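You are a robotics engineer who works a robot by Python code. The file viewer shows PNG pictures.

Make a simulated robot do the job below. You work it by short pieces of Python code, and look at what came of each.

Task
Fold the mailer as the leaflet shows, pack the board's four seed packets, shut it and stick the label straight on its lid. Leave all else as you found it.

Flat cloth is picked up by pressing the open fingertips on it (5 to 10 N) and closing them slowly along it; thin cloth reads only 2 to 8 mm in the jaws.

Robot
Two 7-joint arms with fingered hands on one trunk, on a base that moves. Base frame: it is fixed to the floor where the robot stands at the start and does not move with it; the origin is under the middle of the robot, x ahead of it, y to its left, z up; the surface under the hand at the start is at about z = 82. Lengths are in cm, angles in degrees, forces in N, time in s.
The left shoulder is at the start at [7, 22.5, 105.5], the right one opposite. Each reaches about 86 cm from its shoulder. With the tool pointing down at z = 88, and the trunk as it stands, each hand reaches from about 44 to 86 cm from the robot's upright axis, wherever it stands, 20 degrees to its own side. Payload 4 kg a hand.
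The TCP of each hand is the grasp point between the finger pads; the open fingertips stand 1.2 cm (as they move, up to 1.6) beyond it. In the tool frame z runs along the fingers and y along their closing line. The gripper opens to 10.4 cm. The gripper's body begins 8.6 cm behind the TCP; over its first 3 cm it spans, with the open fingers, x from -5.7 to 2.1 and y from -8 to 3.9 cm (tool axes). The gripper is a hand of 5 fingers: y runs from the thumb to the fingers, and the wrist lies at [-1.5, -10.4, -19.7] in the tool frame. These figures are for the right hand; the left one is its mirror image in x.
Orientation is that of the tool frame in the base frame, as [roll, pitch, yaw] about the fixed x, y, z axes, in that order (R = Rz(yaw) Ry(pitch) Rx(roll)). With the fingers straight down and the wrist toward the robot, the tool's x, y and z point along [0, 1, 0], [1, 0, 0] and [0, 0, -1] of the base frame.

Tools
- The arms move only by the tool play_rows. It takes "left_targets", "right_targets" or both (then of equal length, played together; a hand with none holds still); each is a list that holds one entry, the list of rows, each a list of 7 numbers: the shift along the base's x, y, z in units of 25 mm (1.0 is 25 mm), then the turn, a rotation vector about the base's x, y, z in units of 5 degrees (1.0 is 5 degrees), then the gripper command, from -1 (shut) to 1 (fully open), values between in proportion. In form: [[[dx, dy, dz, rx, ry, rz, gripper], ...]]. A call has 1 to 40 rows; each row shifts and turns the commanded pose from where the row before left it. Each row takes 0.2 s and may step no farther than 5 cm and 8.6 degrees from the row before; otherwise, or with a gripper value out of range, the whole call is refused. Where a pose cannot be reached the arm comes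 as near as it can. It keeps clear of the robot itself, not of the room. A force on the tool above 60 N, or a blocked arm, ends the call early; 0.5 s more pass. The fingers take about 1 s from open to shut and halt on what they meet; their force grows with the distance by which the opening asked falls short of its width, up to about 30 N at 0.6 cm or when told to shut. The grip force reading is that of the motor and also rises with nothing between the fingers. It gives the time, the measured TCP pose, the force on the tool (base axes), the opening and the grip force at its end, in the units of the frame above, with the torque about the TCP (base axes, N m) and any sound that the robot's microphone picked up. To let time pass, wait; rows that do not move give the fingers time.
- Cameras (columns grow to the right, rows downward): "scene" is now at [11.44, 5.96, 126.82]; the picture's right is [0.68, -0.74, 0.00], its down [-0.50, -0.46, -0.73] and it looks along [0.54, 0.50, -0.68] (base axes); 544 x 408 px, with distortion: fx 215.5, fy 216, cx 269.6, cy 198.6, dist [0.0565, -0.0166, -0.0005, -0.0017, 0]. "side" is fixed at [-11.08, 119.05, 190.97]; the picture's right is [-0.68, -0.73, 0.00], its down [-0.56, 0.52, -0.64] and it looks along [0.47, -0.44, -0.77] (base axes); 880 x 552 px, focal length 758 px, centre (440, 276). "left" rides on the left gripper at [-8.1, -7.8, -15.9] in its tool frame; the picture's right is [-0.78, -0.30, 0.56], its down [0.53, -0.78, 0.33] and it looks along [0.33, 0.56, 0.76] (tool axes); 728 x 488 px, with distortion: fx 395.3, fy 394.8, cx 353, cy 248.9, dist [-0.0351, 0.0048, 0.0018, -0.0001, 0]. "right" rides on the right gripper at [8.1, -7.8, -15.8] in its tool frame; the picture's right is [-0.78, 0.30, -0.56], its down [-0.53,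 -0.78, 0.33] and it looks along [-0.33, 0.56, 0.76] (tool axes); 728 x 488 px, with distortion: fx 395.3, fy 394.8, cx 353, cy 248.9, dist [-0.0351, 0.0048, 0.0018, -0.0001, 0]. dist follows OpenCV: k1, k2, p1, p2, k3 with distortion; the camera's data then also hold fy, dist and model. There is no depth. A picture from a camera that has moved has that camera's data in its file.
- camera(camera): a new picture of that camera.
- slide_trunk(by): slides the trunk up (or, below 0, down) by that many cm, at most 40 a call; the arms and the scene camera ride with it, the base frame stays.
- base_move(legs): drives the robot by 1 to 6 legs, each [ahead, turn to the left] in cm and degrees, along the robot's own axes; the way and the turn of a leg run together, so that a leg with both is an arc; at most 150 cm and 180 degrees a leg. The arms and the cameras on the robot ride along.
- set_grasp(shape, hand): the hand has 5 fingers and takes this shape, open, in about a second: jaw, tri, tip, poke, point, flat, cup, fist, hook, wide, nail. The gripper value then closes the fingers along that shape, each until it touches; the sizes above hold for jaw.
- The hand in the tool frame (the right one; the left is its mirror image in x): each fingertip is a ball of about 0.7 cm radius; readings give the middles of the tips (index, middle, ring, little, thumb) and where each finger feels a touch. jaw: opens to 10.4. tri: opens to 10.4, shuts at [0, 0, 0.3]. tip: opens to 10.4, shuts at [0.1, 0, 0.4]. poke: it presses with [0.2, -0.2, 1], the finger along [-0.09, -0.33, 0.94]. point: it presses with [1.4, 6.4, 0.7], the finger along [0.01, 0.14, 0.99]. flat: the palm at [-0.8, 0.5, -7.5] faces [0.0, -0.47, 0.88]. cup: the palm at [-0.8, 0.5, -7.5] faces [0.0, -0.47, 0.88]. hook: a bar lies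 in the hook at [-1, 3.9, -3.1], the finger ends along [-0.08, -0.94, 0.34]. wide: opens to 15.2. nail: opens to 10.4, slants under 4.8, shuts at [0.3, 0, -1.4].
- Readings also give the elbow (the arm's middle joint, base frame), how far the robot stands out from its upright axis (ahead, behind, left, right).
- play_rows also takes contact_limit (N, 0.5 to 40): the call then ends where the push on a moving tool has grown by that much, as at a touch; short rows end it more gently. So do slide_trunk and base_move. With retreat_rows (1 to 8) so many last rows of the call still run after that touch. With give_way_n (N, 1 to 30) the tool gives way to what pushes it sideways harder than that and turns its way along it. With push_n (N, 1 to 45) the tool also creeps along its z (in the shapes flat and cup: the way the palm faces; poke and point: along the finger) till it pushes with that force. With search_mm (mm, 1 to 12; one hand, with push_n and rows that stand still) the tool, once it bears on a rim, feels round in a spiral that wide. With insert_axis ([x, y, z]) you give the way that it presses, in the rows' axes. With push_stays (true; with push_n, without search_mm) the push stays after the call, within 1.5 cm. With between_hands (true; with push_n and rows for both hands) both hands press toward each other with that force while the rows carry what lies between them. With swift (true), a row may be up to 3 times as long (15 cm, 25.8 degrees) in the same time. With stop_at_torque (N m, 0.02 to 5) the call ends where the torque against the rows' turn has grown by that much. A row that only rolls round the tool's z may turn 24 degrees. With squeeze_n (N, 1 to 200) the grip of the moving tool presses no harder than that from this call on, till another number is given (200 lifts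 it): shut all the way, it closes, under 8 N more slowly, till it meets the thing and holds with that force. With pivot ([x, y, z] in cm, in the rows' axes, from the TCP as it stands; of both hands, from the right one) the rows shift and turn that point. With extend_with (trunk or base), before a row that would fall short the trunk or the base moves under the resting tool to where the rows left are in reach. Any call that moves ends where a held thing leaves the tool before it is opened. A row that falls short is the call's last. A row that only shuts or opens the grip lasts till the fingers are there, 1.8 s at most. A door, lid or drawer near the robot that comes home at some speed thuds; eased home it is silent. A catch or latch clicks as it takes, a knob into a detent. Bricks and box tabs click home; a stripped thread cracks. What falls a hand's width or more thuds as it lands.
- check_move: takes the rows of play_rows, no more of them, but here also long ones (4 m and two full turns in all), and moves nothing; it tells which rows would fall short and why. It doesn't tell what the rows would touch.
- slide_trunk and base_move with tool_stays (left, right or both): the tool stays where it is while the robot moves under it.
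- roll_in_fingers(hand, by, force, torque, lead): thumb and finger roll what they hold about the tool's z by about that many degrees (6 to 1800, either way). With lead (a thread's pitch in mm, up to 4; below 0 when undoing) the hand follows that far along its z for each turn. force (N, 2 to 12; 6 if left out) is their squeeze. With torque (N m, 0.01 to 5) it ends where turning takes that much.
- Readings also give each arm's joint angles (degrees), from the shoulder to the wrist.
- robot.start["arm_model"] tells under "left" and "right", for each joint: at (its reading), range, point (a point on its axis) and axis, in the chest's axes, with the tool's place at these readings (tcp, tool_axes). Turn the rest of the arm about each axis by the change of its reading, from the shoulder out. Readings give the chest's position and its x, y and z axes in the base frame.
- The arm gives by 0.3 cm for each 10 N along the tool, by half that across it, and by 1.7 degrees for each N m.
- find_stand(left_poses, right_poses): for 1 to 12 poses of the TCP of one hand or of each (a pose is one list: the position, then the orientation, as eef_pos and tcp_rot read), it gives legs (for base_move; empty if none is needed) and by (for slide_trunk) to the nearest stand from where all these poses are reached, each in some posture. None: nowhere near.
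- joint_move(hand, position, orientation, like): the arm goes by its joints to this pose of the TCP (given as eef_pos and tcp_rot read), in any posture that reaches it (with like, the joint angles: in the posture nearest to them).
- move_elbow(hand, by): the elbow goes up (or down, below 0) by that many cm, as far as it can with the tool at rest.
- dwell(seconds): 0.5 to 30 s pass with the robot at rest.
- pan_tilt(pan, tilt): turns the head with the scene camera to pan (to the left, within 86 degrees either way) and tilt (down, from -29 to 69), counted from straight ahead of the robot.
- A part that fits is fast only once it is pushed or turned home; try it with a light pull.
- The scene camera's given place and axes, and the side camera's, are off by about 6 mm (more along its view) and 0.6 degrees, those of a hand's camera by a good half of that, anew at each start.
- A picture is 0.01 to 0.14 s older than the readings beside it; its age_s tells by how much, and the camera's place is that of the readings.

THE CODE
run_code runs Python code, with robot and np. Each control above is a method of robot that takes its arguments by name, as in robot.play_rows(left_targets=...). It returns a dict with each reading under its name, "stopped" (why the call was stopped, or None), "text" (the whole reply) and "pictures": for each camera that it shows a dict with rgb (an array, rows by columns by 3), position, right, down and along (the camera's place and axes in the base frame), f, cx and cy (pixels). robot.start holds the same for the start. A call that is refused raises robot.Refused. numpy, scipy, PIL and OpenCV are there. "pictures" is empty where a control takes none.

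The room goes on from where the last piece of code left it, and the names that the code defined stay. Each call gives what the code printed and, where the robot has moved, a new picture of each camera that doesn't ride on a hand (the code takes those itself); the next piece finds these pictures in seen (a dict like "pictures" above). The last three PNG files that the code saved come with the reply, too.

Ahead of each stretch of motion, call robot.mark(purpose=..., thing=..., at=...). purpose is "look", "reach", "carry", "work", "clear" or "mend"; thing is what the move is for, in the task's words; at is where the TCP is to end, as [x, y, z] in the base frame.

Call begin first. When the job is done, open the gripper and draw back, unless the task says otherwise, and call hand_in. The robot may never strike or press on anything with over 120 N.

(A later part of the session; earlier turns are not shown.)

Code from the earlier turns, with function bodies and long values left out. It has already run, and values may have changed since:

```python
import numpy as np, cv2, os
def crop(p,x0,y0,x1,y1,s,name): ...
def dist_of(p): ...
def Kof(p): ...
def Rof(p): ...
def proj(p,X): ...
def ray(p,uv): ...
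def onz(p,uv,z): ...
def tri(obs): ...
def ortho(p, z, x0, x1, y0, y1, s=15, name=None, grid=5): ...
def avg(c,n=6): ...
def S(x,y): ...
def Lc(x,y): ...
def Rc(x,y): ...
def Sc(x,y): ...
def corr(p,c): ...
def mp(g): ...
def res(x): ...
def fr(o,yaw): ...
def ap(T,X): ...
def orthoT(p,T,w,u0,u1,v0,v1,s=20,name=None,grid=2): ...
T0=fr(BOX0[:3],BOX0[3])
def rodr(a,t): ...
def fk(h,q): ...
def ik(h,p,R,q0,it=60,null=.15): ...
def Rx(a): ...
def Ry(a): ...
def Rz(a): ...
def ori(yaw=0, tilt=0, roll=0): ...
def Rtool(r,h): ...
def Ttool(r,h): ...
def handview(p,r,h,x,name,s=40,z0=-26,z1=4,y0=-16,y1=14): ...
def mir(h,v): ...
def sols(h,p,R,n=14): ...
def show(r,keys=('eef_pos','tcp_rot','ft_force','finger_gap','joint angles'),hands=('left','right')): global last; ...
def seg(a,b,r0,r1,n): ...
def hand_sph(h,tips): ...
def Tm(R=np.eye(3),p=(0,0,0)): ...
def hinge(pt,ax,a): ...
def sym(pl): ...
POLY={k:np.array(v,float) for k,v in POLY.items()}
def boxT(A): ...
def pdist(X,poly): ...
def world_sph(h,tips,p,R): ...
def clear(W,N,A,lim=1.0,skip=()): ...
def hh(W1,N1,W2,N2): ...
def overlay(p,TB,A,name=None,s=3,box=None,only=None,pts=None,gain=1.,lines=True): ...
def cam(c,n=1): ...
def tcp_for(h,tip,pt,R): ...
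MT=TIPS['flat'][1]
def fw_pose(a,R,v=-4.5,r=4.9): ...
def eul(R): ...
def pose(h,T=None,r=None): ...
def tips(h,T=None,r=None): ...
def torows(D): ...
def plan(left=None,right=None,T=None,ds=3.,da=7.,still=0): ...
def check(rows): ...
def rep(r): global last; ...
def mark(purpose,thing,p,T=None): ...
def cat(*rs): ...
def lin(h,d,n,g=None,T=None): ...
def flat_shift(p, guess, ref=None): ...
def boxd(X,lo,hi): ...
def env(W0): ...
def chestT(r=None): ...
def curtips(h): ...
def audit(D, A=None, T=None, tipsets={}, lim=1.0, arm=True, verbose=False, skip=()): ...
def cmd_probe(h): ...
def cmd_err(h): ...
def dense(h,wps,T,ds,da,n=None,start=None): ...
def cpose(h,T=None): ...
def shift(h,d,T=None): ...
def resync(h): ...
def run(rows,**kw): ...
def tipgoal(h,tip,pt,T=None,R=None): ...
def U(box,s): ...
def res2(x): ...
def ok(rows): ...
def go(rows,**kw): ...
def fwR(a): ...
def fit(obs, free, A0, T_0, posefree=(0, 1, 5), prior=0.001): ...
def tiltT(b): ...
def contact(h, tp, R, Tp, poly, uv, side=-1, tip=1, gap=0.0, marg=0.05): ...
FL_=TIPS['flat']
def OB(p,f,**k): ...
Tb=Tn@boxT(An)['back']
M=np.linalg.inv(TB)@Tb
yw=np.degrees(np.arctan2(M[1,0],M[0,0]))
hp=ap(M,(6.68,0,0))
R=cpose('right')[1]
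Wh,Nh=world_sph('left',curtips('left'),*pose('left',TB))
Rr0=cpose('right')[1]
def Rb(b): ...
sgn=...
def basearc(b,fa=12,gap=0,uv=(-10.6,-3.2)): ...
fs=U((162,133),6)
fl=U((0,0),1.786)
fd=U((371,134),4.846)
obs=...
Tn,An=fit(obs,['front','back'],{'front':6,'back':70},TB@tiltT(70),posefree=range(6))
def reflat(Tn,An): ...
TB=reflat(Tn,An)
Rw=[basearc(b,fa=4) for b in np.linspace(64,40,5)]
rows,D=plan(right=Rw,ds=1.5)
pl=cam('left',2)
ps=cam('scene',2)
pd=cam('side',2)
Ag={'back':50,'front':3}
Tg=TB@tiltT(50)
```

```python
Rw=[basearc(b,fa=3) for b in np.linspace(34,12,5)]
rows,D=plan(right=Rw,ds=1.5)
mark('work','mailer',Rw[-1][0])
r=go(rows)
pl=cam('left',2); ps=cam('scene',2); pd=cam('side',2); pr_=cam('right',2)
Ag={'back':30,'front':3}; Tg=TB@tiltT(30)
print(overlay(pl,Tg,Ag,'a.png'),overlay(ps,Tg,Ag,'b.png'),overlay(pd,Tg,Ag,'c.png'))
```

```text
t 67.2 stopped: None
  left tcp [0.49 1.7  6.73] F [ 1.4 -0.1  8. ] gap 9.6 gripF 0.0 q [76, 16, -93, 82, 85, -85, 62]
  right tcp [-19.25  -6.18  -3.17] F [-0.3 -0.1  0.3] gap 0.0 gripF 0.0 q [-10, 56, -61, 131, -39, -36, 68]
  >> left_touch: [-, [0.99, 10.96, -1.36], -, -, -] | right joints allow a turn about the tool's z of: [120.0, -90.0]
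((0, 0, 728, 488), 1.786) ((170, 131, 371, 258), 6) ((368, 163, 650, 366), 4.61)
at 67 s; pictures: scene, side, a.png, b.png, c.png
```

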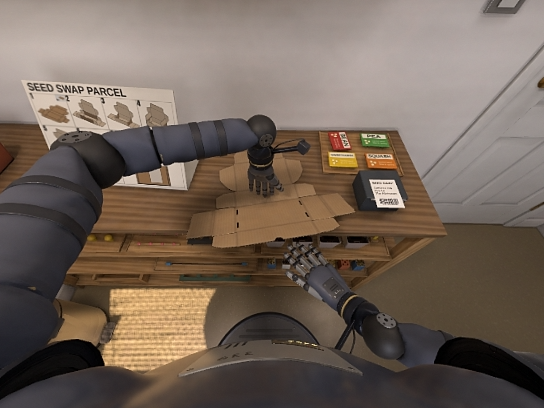

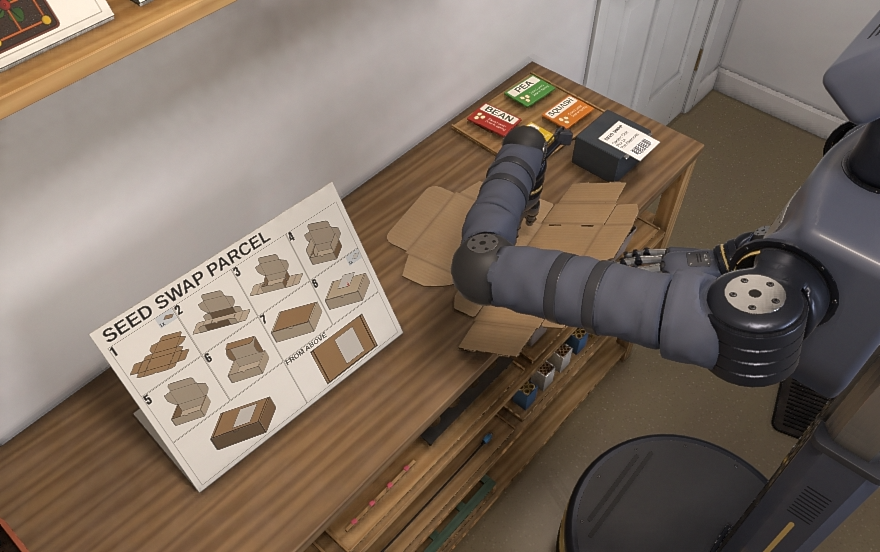

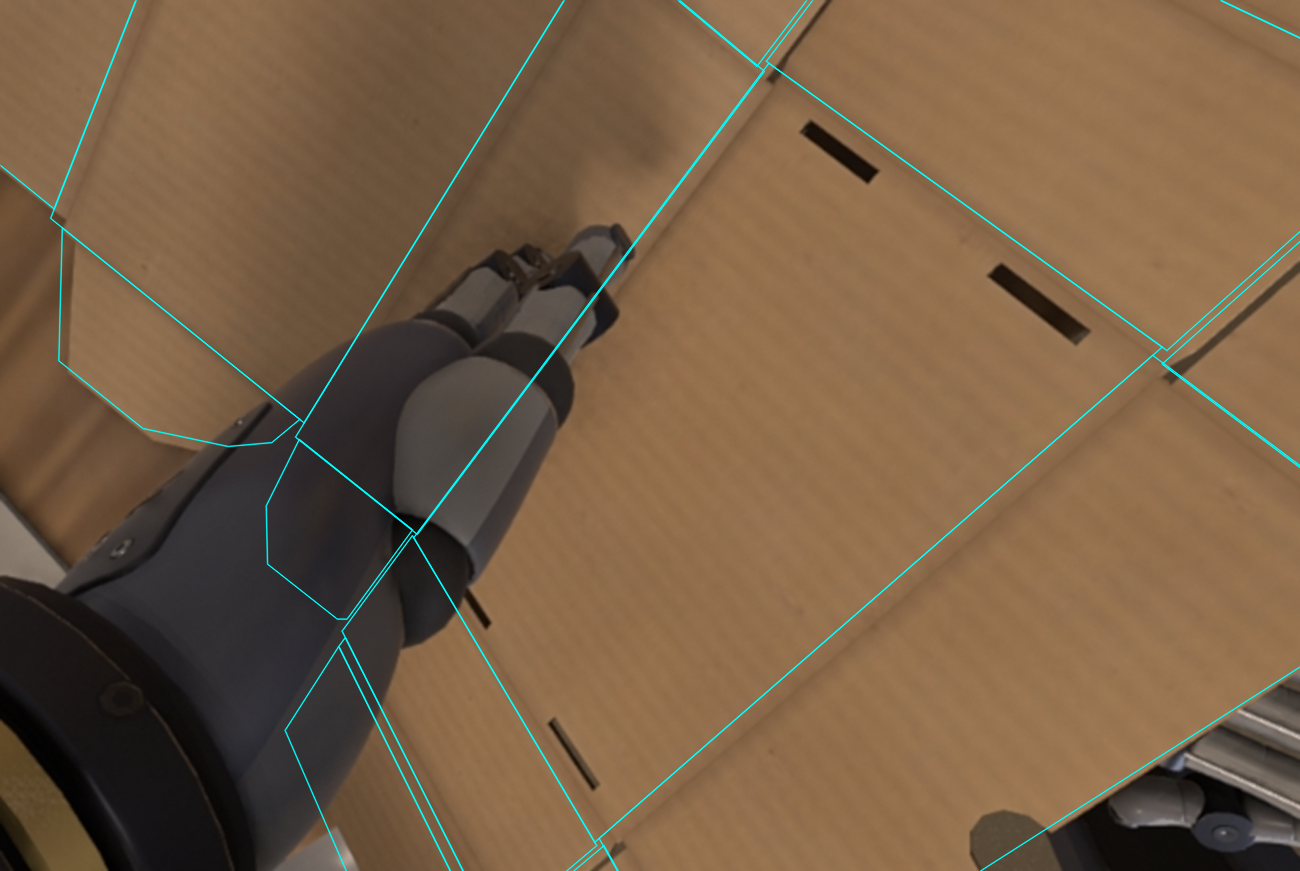

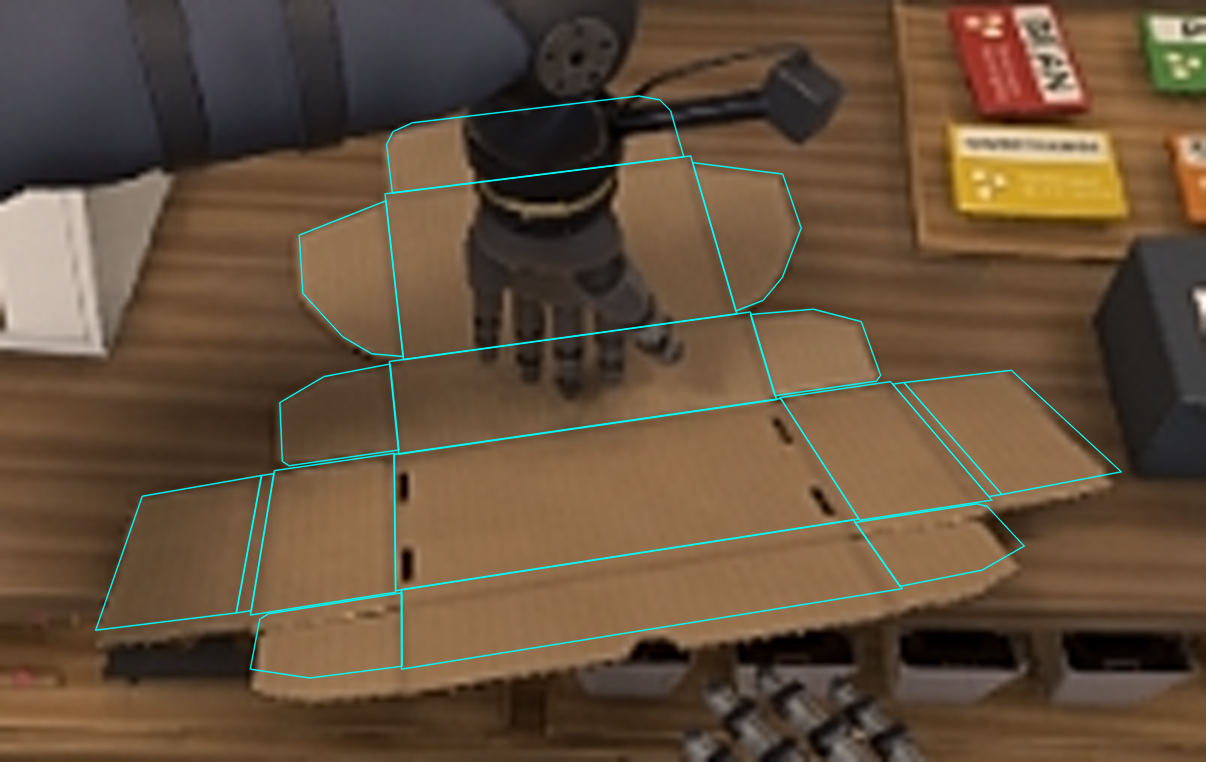

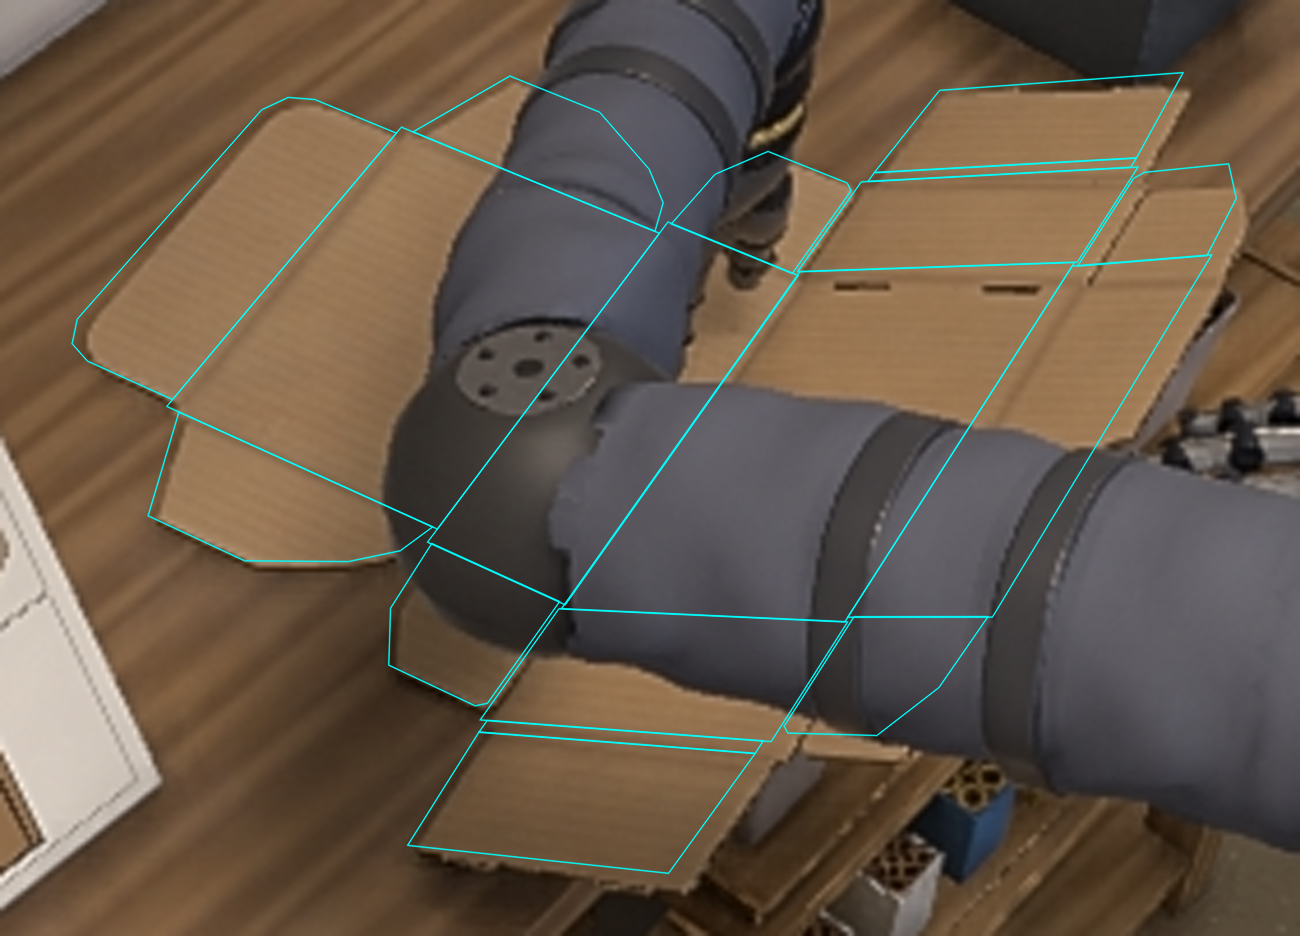

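```python
fs=U((170,131),6); fl=U((0,0),1.786); fd=U((368,163),4.61)
obs=OB(ps,fs,slotLB=(403,487),slotLF=(407,564),slotRB=(782,430),slotRF=(822,501),innerLF=(100,647),innerRF=(1113,484),earFL=(252,690),earFR=(1020,566),cLF=(399,608),cRF=(856,537))+\
OB(pl,fl,slotRB=(839,152),slotRF=(1039,304),cRB=(769,82),cRF=(1164,381),slotLF=(573,754),cLF=(623,846),notchR=(1052,833),dustL=(69,366),lidL=(60,222))+\
OB(pd,fd,slotRB=(862,287),slotRF=(1011,289),innerRF=(1189,92),innerLF=(685,888),innerLB=(417,852),dustL=(157,518),earBL=(394,668),earFR=(1242,190))
Tn,An=fit(obs,['front','back','lid'],{'front':3,'back':27},TB@tiltT(27),posefree=range(6))
TB=reflat(Tn,An); print(An,(np.linalg.inv(T0)@TB).round(2))
print(tips('left',TB)[1].round(2),tips('right',TB)[1].round(2))
```

```text
pose [-0.46  0.11 -0.09  0.38 -0.81 -0.04] {'front': 3.9, 'back': 24.4, 'lid': 1.3} res [0.4 0.5 0.7 0.8 0.3 1.8 0.6 1.4 0.7 1.1 0.5 1.1 1.3 1.1 1.6 1.6 0.7 1.8
 2.3 0.9 0.4 1.6 0.2 1.8 0.7 1.  0.2]
-0.19 [6.32 0.11 0.2 ]
{'front': 3.8712463299826414, 'back': 24.404981180388646, 'lid': 1.2728912229003135} [[  0.98  -0.18   0.   -10.38]
 [  0.18   0.98   0.    -0.  ]
 [  0.     0.     1.     0.  ]
 [  0.     0.     0.     1.  ]]
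[9.36 0.46 0.63] [-10.13  -3.33   1.97]
at 67 s; pictures: none, as the robot has not moved
```

```python
Rv=ori(-10,-49); HB=np.array([0.2,3.8,0])
def onbase(b,gap): return (tcp_for('left',MT,ap(tiltT(b),HB+(0,0,.65+gap)),Rv),Rv)
Lw=[shift('left',(0,0,1.6)),(tcp_for('left',MT,(5,2.2,3.8),Rv),Rv),onbase(26,.7),onbase(17,0),onbase(8,0),onbase(0,0),onbase(0,-.75)]
def fwR(a): return ori(28,np.interp(a,[0,30,60,90,120,150],[25,25,23,17,8,-3]))
def fwarc(a,gap=0,r=4.7): 
    R=fwR(a); return (contact('right',FL_,R,boxT({'front':a})['front'],POLY['front'],(-6.68-r,-4.2),gap=gap),R)
Rw=[fwarc(0,.5)]
ra,D=plan(right=Rw,left=Lw[:3],ds=1.6); audit(D,None,lim=1.)
Wh,Nh=world_sph('left',FL_,*onbase(0,0))
for a in(0,60,90,120,135,150):
    W,N=world_sph('right',FL_,*fwarc(a)); print(a,clear(Wh,Nh,{'front':a,'back':25},1.5),clear(W,N,{'front':a,'back':25}),hh(W,N,Wh,Nh))
mark('work','mailer',Lw[-1][0])
r=go(ra)
rb,D=plan(left=Lw[3:],ds=.6,still=2)
r=go(rb)
print(tips('left',TB)[1].round(2),tips('right',TB)[1].round(2))
pl=cam('left',2); ps=cam('scene',2); pd=cam('side',2)
Ag={'back':25,'front':3}
print(overlay(pl,TB,Ag,'a.png'),overlay(ps,TB,Ag,'b.png'),overlay(pd,TB,Ag,'c.png'))
```

```text
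rows 7 {'left table': (-0.4, 'middle', 0)}
0 {'base': (-0.05, 'middle')} {'front': (-0.06, 'ring'), 'earFR': (0.66, 'little')} (11.2, 'middle', 'index')
60 {'base': (-0.05, 'middle')} {'front': (-0.05, 'ring')} (7.8, 'middle', 'thumb')
90 {'base': (-0.05, 'middle')} {'front': (-0.05, 'ring')} (5.5, 'middle', 'thumb')
120 {'base': (-0.05, 'middle'), 'front': (1.16, 'thumb')} {'front': (-0.05, 'ring')} (3.5, 'middle', 'thumb')
135 {'base': (-0.05, 'middle'), 'front': (0.43, 'index')} {'front': (-0.05, 'middle')} (3.1, 'middle', 'thumb')
150 {'base': (-0.05, 'middle'), 'front': (-0.52, 'index')} {'front': (-0.05, 'middle')} (3.2, 'middle', 'thumb')
t 69.9 stopped: None
  left tcp [-6.84  4.33 10.81] F [-0.1  0.5 -0.1] gap 9.6 gripF 0.0 q [78, 23, -91, 101, 90, -89, 77]
  right tcp [-19.6   -7.51  -8.46] F [-0.4  0.3  0.3] gap 0.0 gripF 0.1 q [-20, 52, -53, 119, -63, -24, 86]
  >> left joints allow a turn about the tool's z of: [150.0, -100.0] | right joints allow a turn about the tool's z of: [130.0, -90.0]
t 72.3 stopped: None
  left tcp [-8.06  4.13  7.19] F [-1.5  1.5 17.9] gap 9.6 gripF 0.0 q [74, 23, -94, 103, 83, -86, 80]
  right tcp [-19.8   -7.31  -8.44] F [-0.  -0.1 -0.5] gap 0.0 gripF 0.1 q [-20, 52, -53, 119, -63, -24, 86]
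  >> left_mean force: [-2.66, 0.91, 17.56] | left_touch: [-, [0.9, 11.18, -1.61], -, -, -] | right_mean force: [0.34, -0.35, -0.22] | left joints allow a turn about the tool's z of: [150.0, -110.0]
[0.39 3.76 0.84] [-11.62  -4.25  -2.65]
((0, 0, 728, 415), 1.786) ((176, 113, 366, 282), 6) ((377, 134, 656, 394), 4.231)
at 72 s; pictures: scene, side, a.png, b.png, c.png
```

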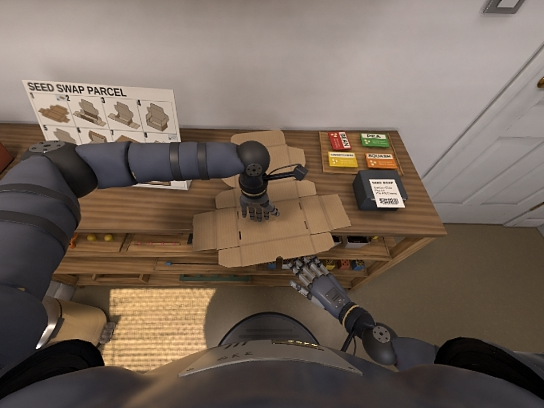

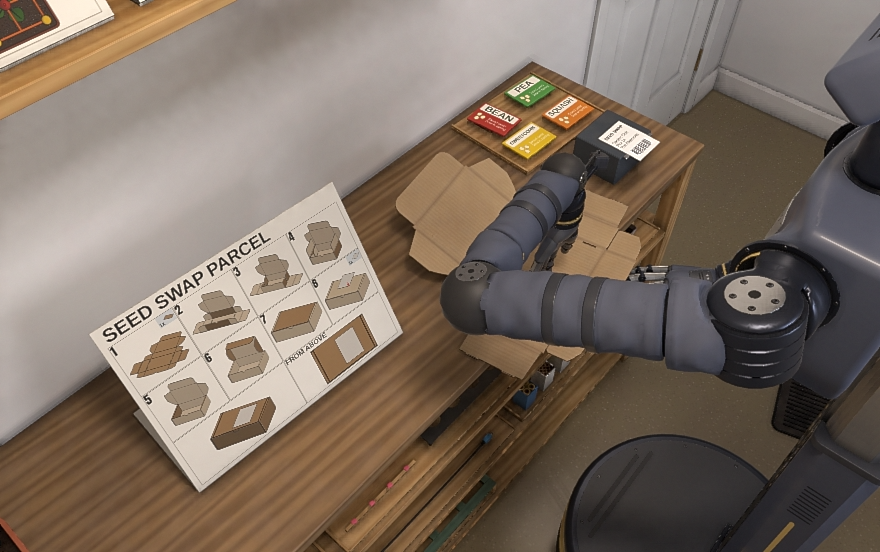

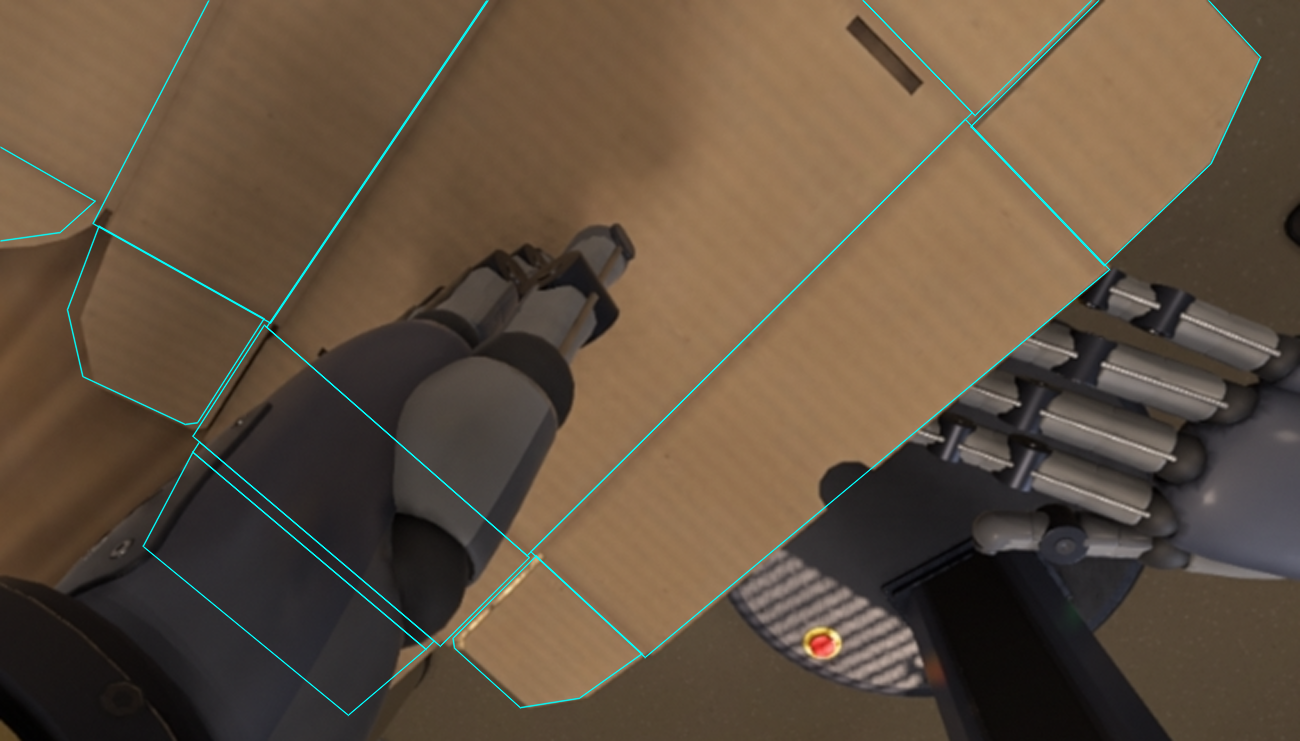

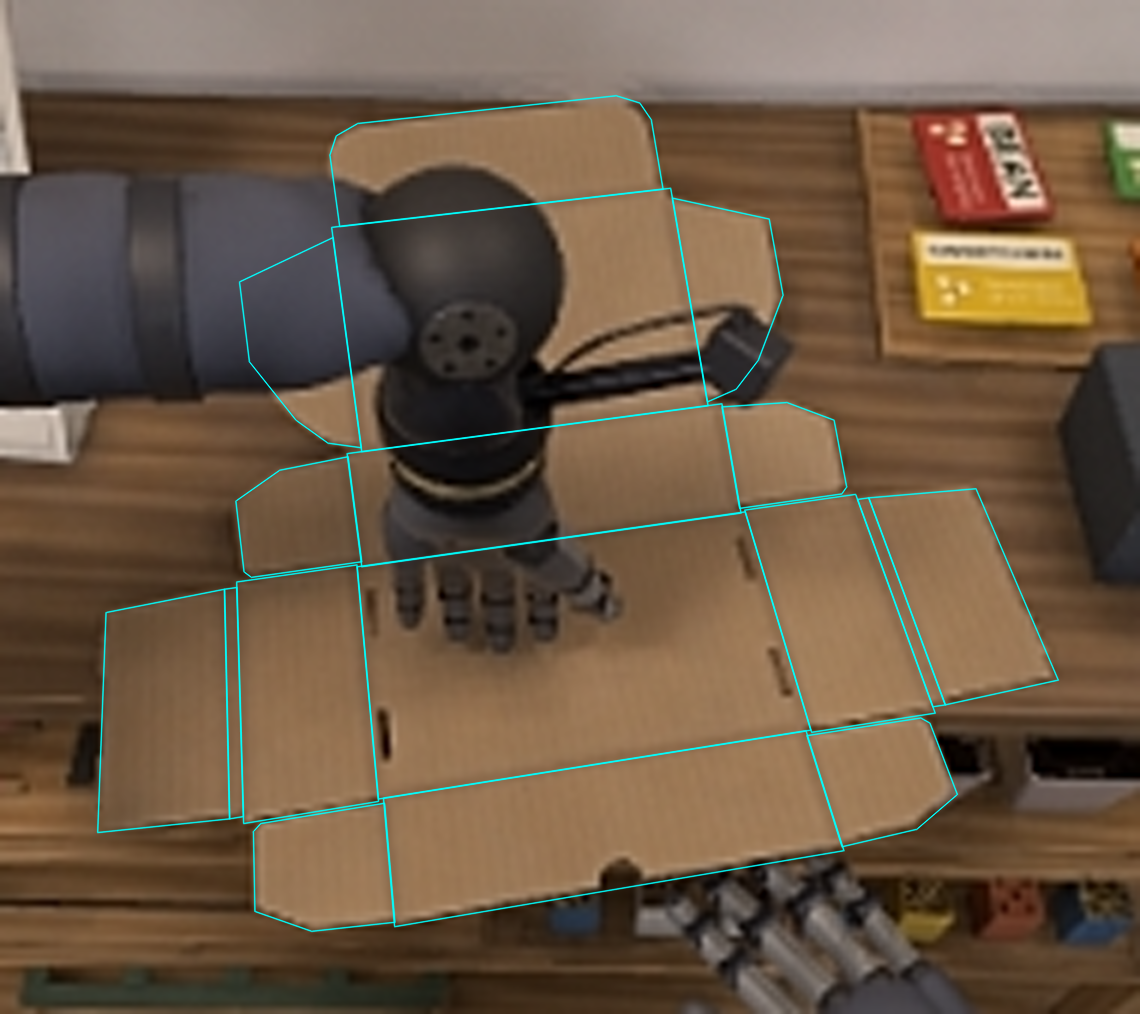

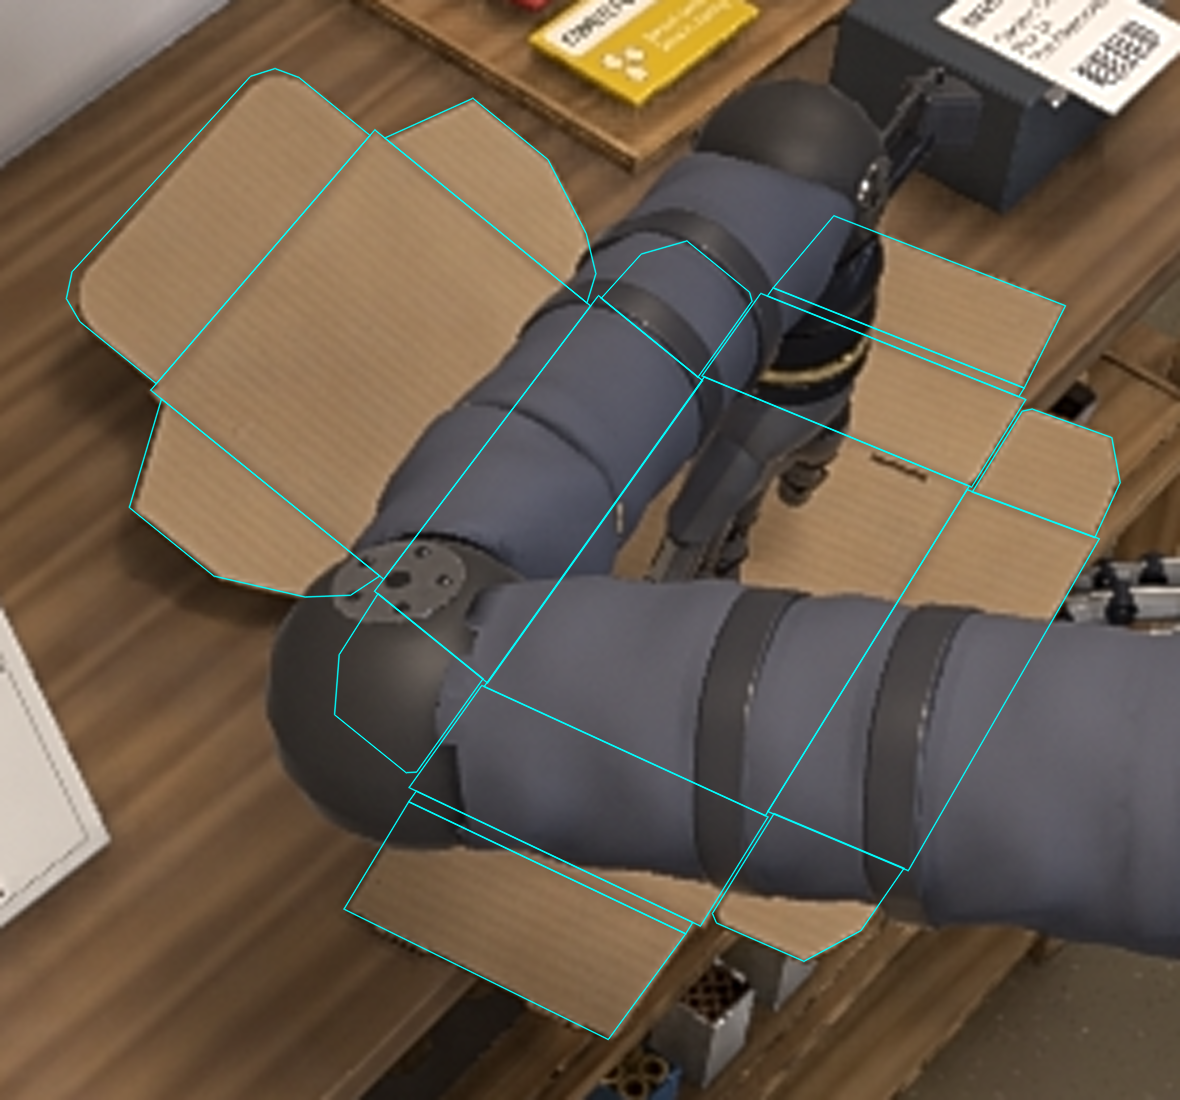

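```python
Rw=[fwarc(a) for a in range(10,71,10)]
rows,D=plan(right=Rw,ds=.7,still=3)
mark('work','mailer',fwarc(140)[0])
r=go(rows)
print(tips('left',TB)[1].round(2),tips('right',TB)[1].round(2))
ps=cam('scene',2); pl=cam('left',2)
print(overlay(pl,TB,{'back':25,'front':70},'a.png'),overlay(ps,TB,{'back':25,'front':70},'b.png'))
```

```text
t 75.6 stopped: None
  left tcp [-7.92  4.06  6.97] F [ 1.6 -0.9 10.7] gap 9.6 gripF 0.1 q [74, 23, -94, 103, 83, -85, 79]
  right tcp [-17.99  -7.68  -1.68] F [-1.5 -0.3 -3.8] gap 0.0 gripF 0.2 q [-8, 60, -60, 134, -34, -35, 66]
  >> left_mean force: [0.55, -0.93, 11.07] | left_touch: [-, [1.0, 12.17, -3.13], -, -, -] | right_mean force: [-0.94, -0.95, -3.23] | right_touch: [-, [-1.56, 10.72, -1.47], -, -, -] | right joints allow a turn about the tool's z of: [130.0, -80.0]
[2.24 3.14 0.91] [-9.65 -4.29  3.05]
((0, 0, 728, 429), 1.786) ((176, 113, 366, 266), 6)
at 76 s; pictures: scene, side, a.png, b.png
```

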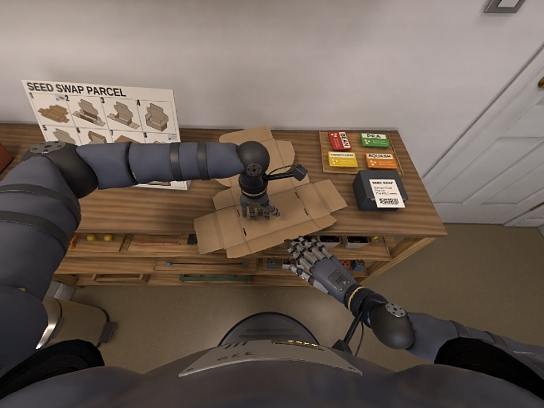

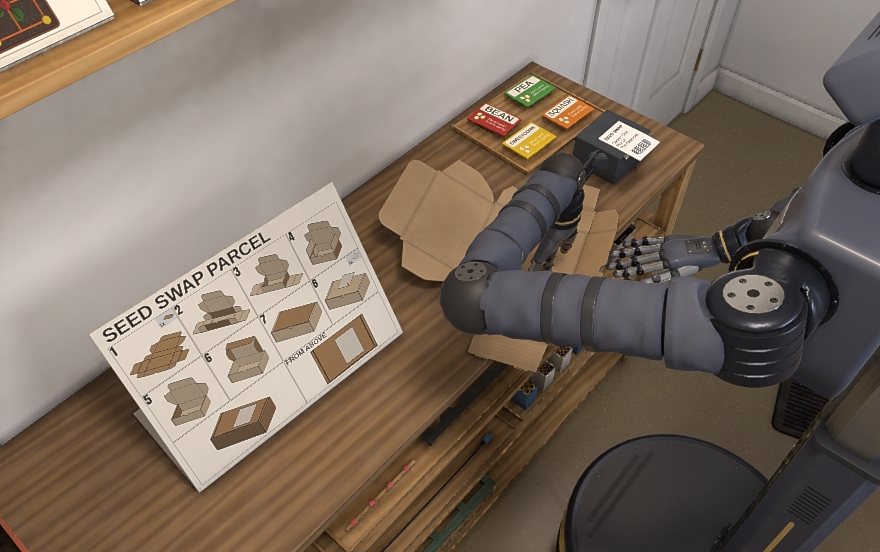

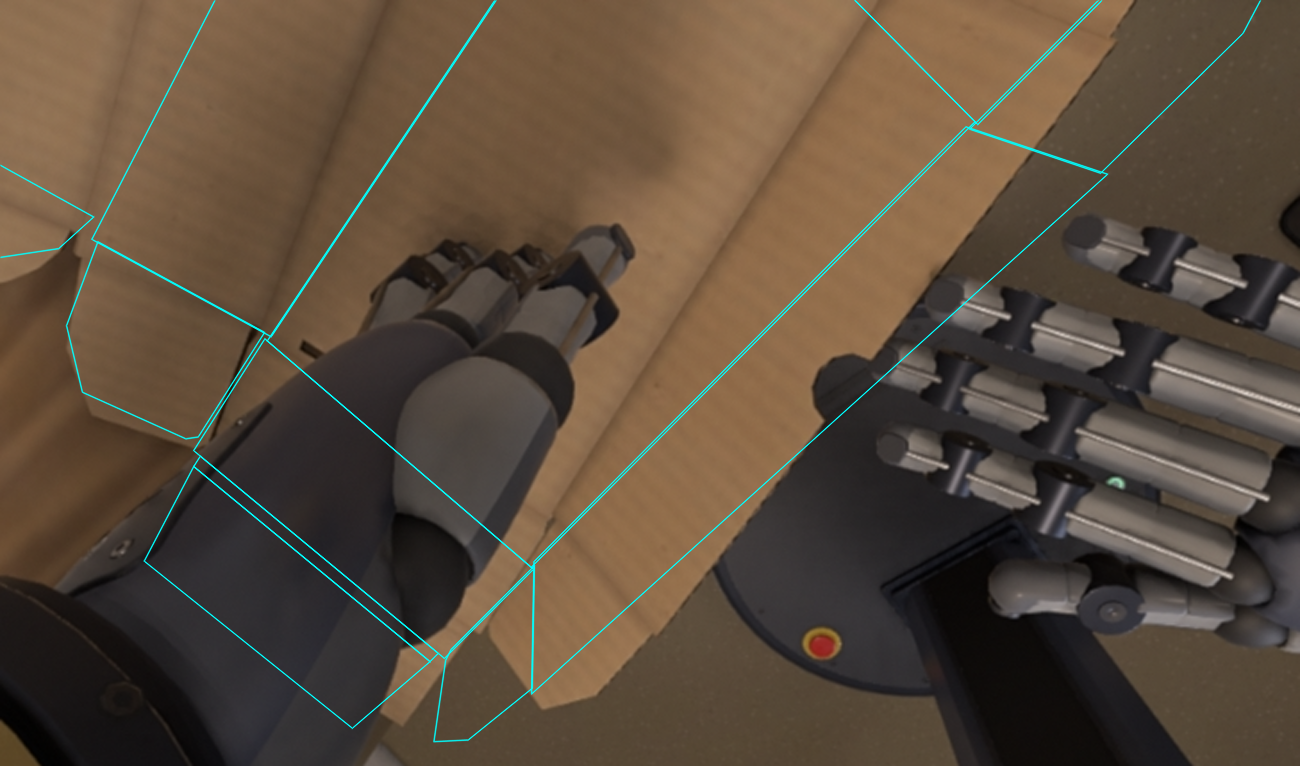

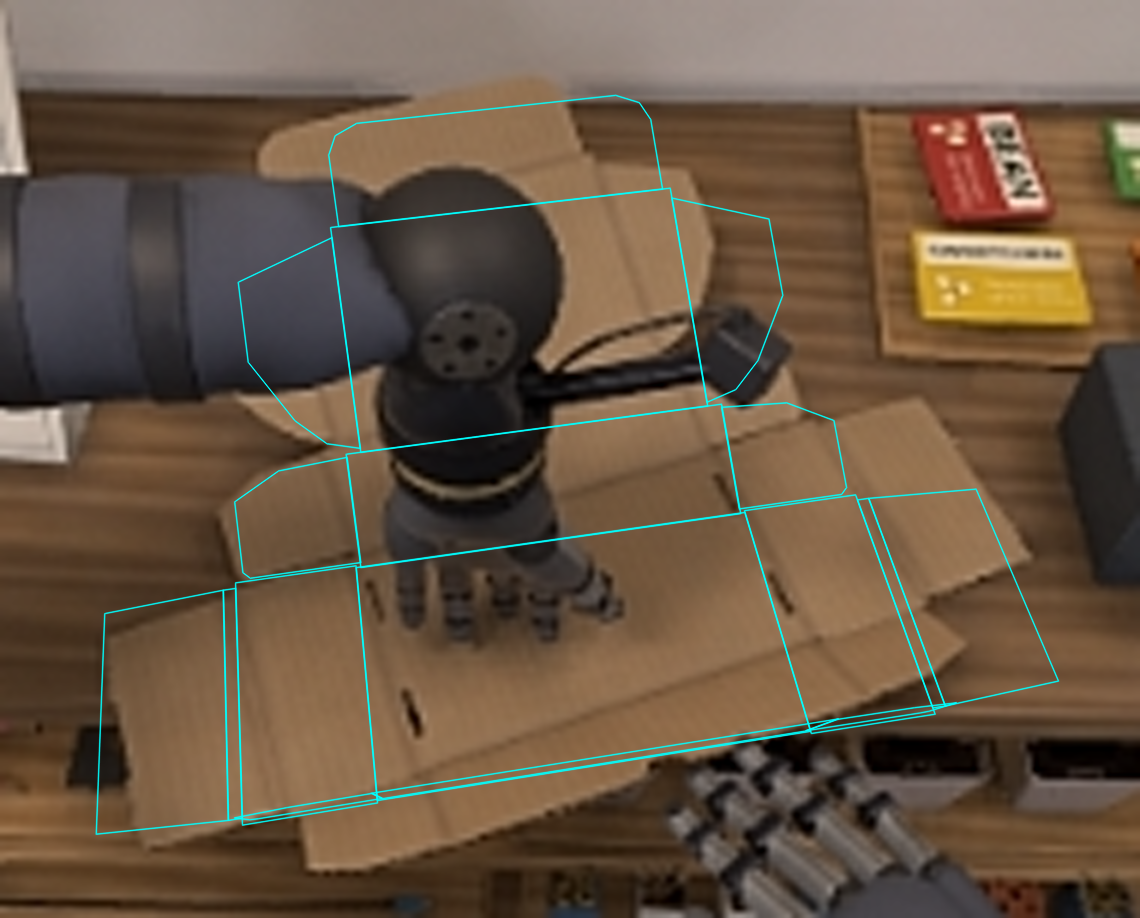

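```python
fs=U((176,113),6); fl=U((0,0),1.786); pd=cam('side',2)
obs=OB(ps,fs,slotLB=(375,601),slotLF=(412,712),slotRB=(724,491),slotRF=(781,593),innerLF=(146,848),innerRF=(1031,557),innerRB=(921,396),earFL=(306,864),earFR=(967,643),dustR=(693,171),earBL=(219,514),cLB=(356,555))+\
OB(pl,fl,cLF=(553,520),notchR=(868,362),notchL=(826,421),fwR=(1114,41),fwL=(657,636),earFL=(540,709),bwL=(78,257),innerLF=(402,727))
obs=obs[:-1]
Tn,An=fit(obs,['front','back'],{'front':35,'back':25},TB@fr((2.5,0,0),11),posefree=range(6))
print(overlay(pl,Tn,An,'a.png'),overlay(pd,Tn,An,'b.png'))
print((np.linalg.inv(T0)@Tn).round(2)); print(tips('left',Tn).round(1),tips('right',Tn).round(1)); print(last['left_fingertips'])
```

```text
pose [ 0.05 -0.79 -0.03 -0.05  2.69 -0.57] {'front': 28.2, 'back': 28.2} res [0.6 0.4 1.  0.2 0.9 0.2 0.6 1.2 0.2 0.4 0.4 0.6 1.2 1.2 1.6 0.  1.  1.2
 0.5]
((0, 0, 710, 421), 1.831) ((361, 142, 633, 387), 4.49)
[[ 0.93 -0.36  0.04 -7.59]
 [ 0.36  0.93  0.02 -0.26]
 [-0.05 -0.    1.   -0.03]
 [ 0.    0.    0.    1.  ]]
[[-2.3  2.5  1.6]
 [ 0.2  3.9  1. ]
 [-0.6  6.7  1.5]
 [-0.4  8.9  4. ]
 [-4.4  0.3  5.9]] [[-14.4   0.5   2.9]
 [-12.9  -1.2   2.5]
 [-12.9  -3.6   3.5]
 [-14.6  -6.6   3.7]
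 [-19.5   1.8   3.8]]
[[-1.26, 9.58, -2.42], [0.99, 11.38, -3.22], [3.26, 9.76, -2.33], [5.47, 7.61, -3.69], [-4.02, 5.77, -4.69]]
at 76 s; pictures: a.png, b.png
```

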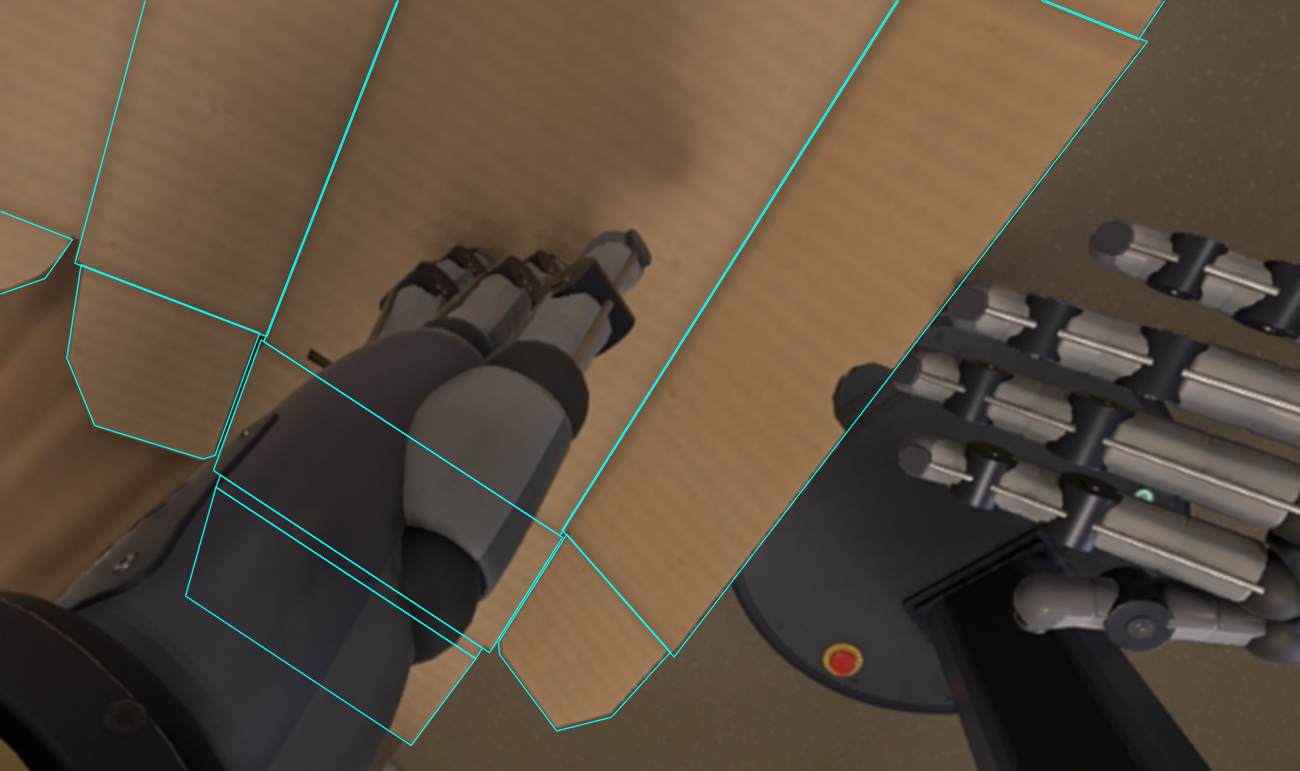

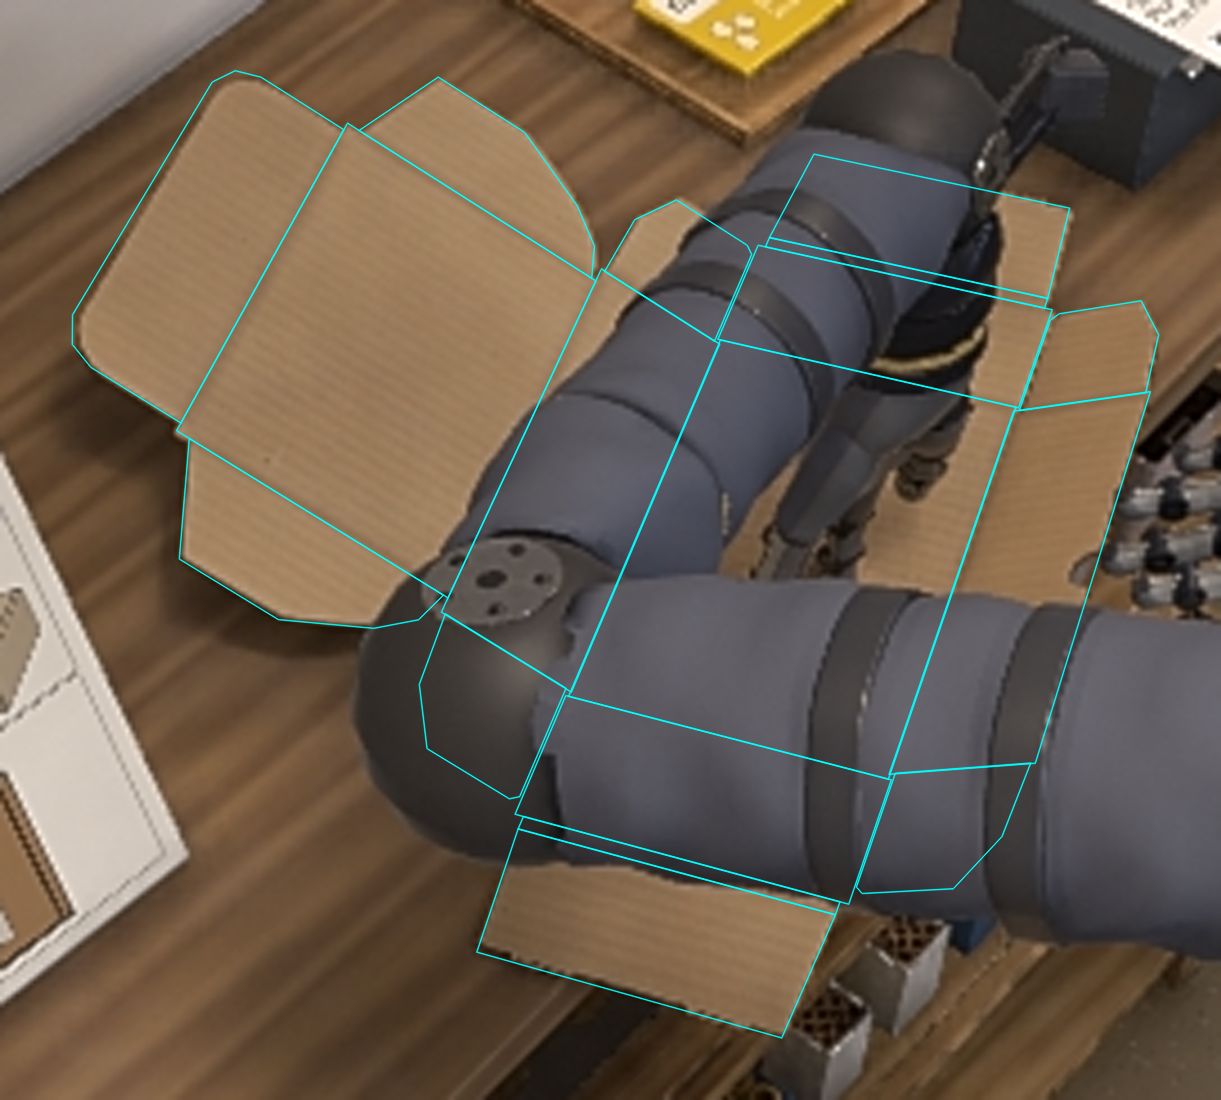

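```python
TB=T0@fr((-7.6,-.26,0),21)
Rp=ori(0,-26); pf=ap(np.linalg.inv(T0)@TB,(7.5,-20.4,0)); print(pf)
p,R=cpose('right',T0)
Rw=[(p+(-1.2,0,-1.6),R),(p+(-2.5,-1.2,-1.2),R),(tcp_for('right',MT,(-19.5,-10,3.5),ori(34,20)),ori(34,20)),(tcp_for('right',MT,(-10,-14,4.5),ori(22,0)),ori(22,0)),(tcp_for('right',MT,pf+(-1.5,-.3,3),Rp),Rp),(tcp_for('right',MT,pf+(0,0,1.1),Rp),Rp)]
ra,D=plan(right=Rw,T=T0,ds=3.); audit(D,{'front':10,'back':25},lim=1.5)
mark('mend','mailer',Rw[-1][0],T0)
r=go(ra)
print(tips('left',TB).round(1)[1],last['left_fingertips'])
ps=cam('scene',2); pr_=cam('right',2); pl=cam('left',2); A={'front':10,'back':25}
print(overlay(pr_,TB,A,'a.png'),overlay(ps,TB,A,'b.png'),overlay(pl,TB,A,'c.png'))
```

```text
[  6.71255937 -16.61728108   0.        ]
rows 12 {'right front': (1.07, 'middle', 1), 'hands': (-3.8, "('cam', 'cam')", 10), 'right table': (0.24, 'middle', 12), 'right earBR': (1.06, 'index', 12), 'right sideR': (1.28, 'index', 12), 'right topR': (1.26, 'index', 12), 'right innerR': (0.25, 'middle', 12)}
t 78.5 stopped: None
  left tcp [-9.31  6.61  7.12] F [ 3.6 -1.2 12.8] gap 9.6 gripF 0.0 q [75, 23, -94, 103, 83, -85, 80]
  right tcp [ -1.8  -15.77   4.17] F [-0.4  0.4 -0.3] gap 0.0 gripF 0.0 q [46, 33, -52, 95, 47, -94, 46]
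  >> left_touch: [-, [0.95, 11.44, -1.8], -, -, -] | right joints allow a turn about the tool's z of: [120.0, -130.0]
[-0.7  4.5  0.8] [[-1.26, 9.58, -2.42], [1.14, 10.61, -1.91], [3.26, 9.76, -2.33], [5.52, 7.58, -3.61], [-4.02, 5.77, -4.69]]
((177, 0, 482, 488), 2.254) ((177, 108, 362, 278), 6) ((0, 0, 693, 419), 1.876)
at 78 s; pictures: scene, side, a.png, b.png, c.png
```

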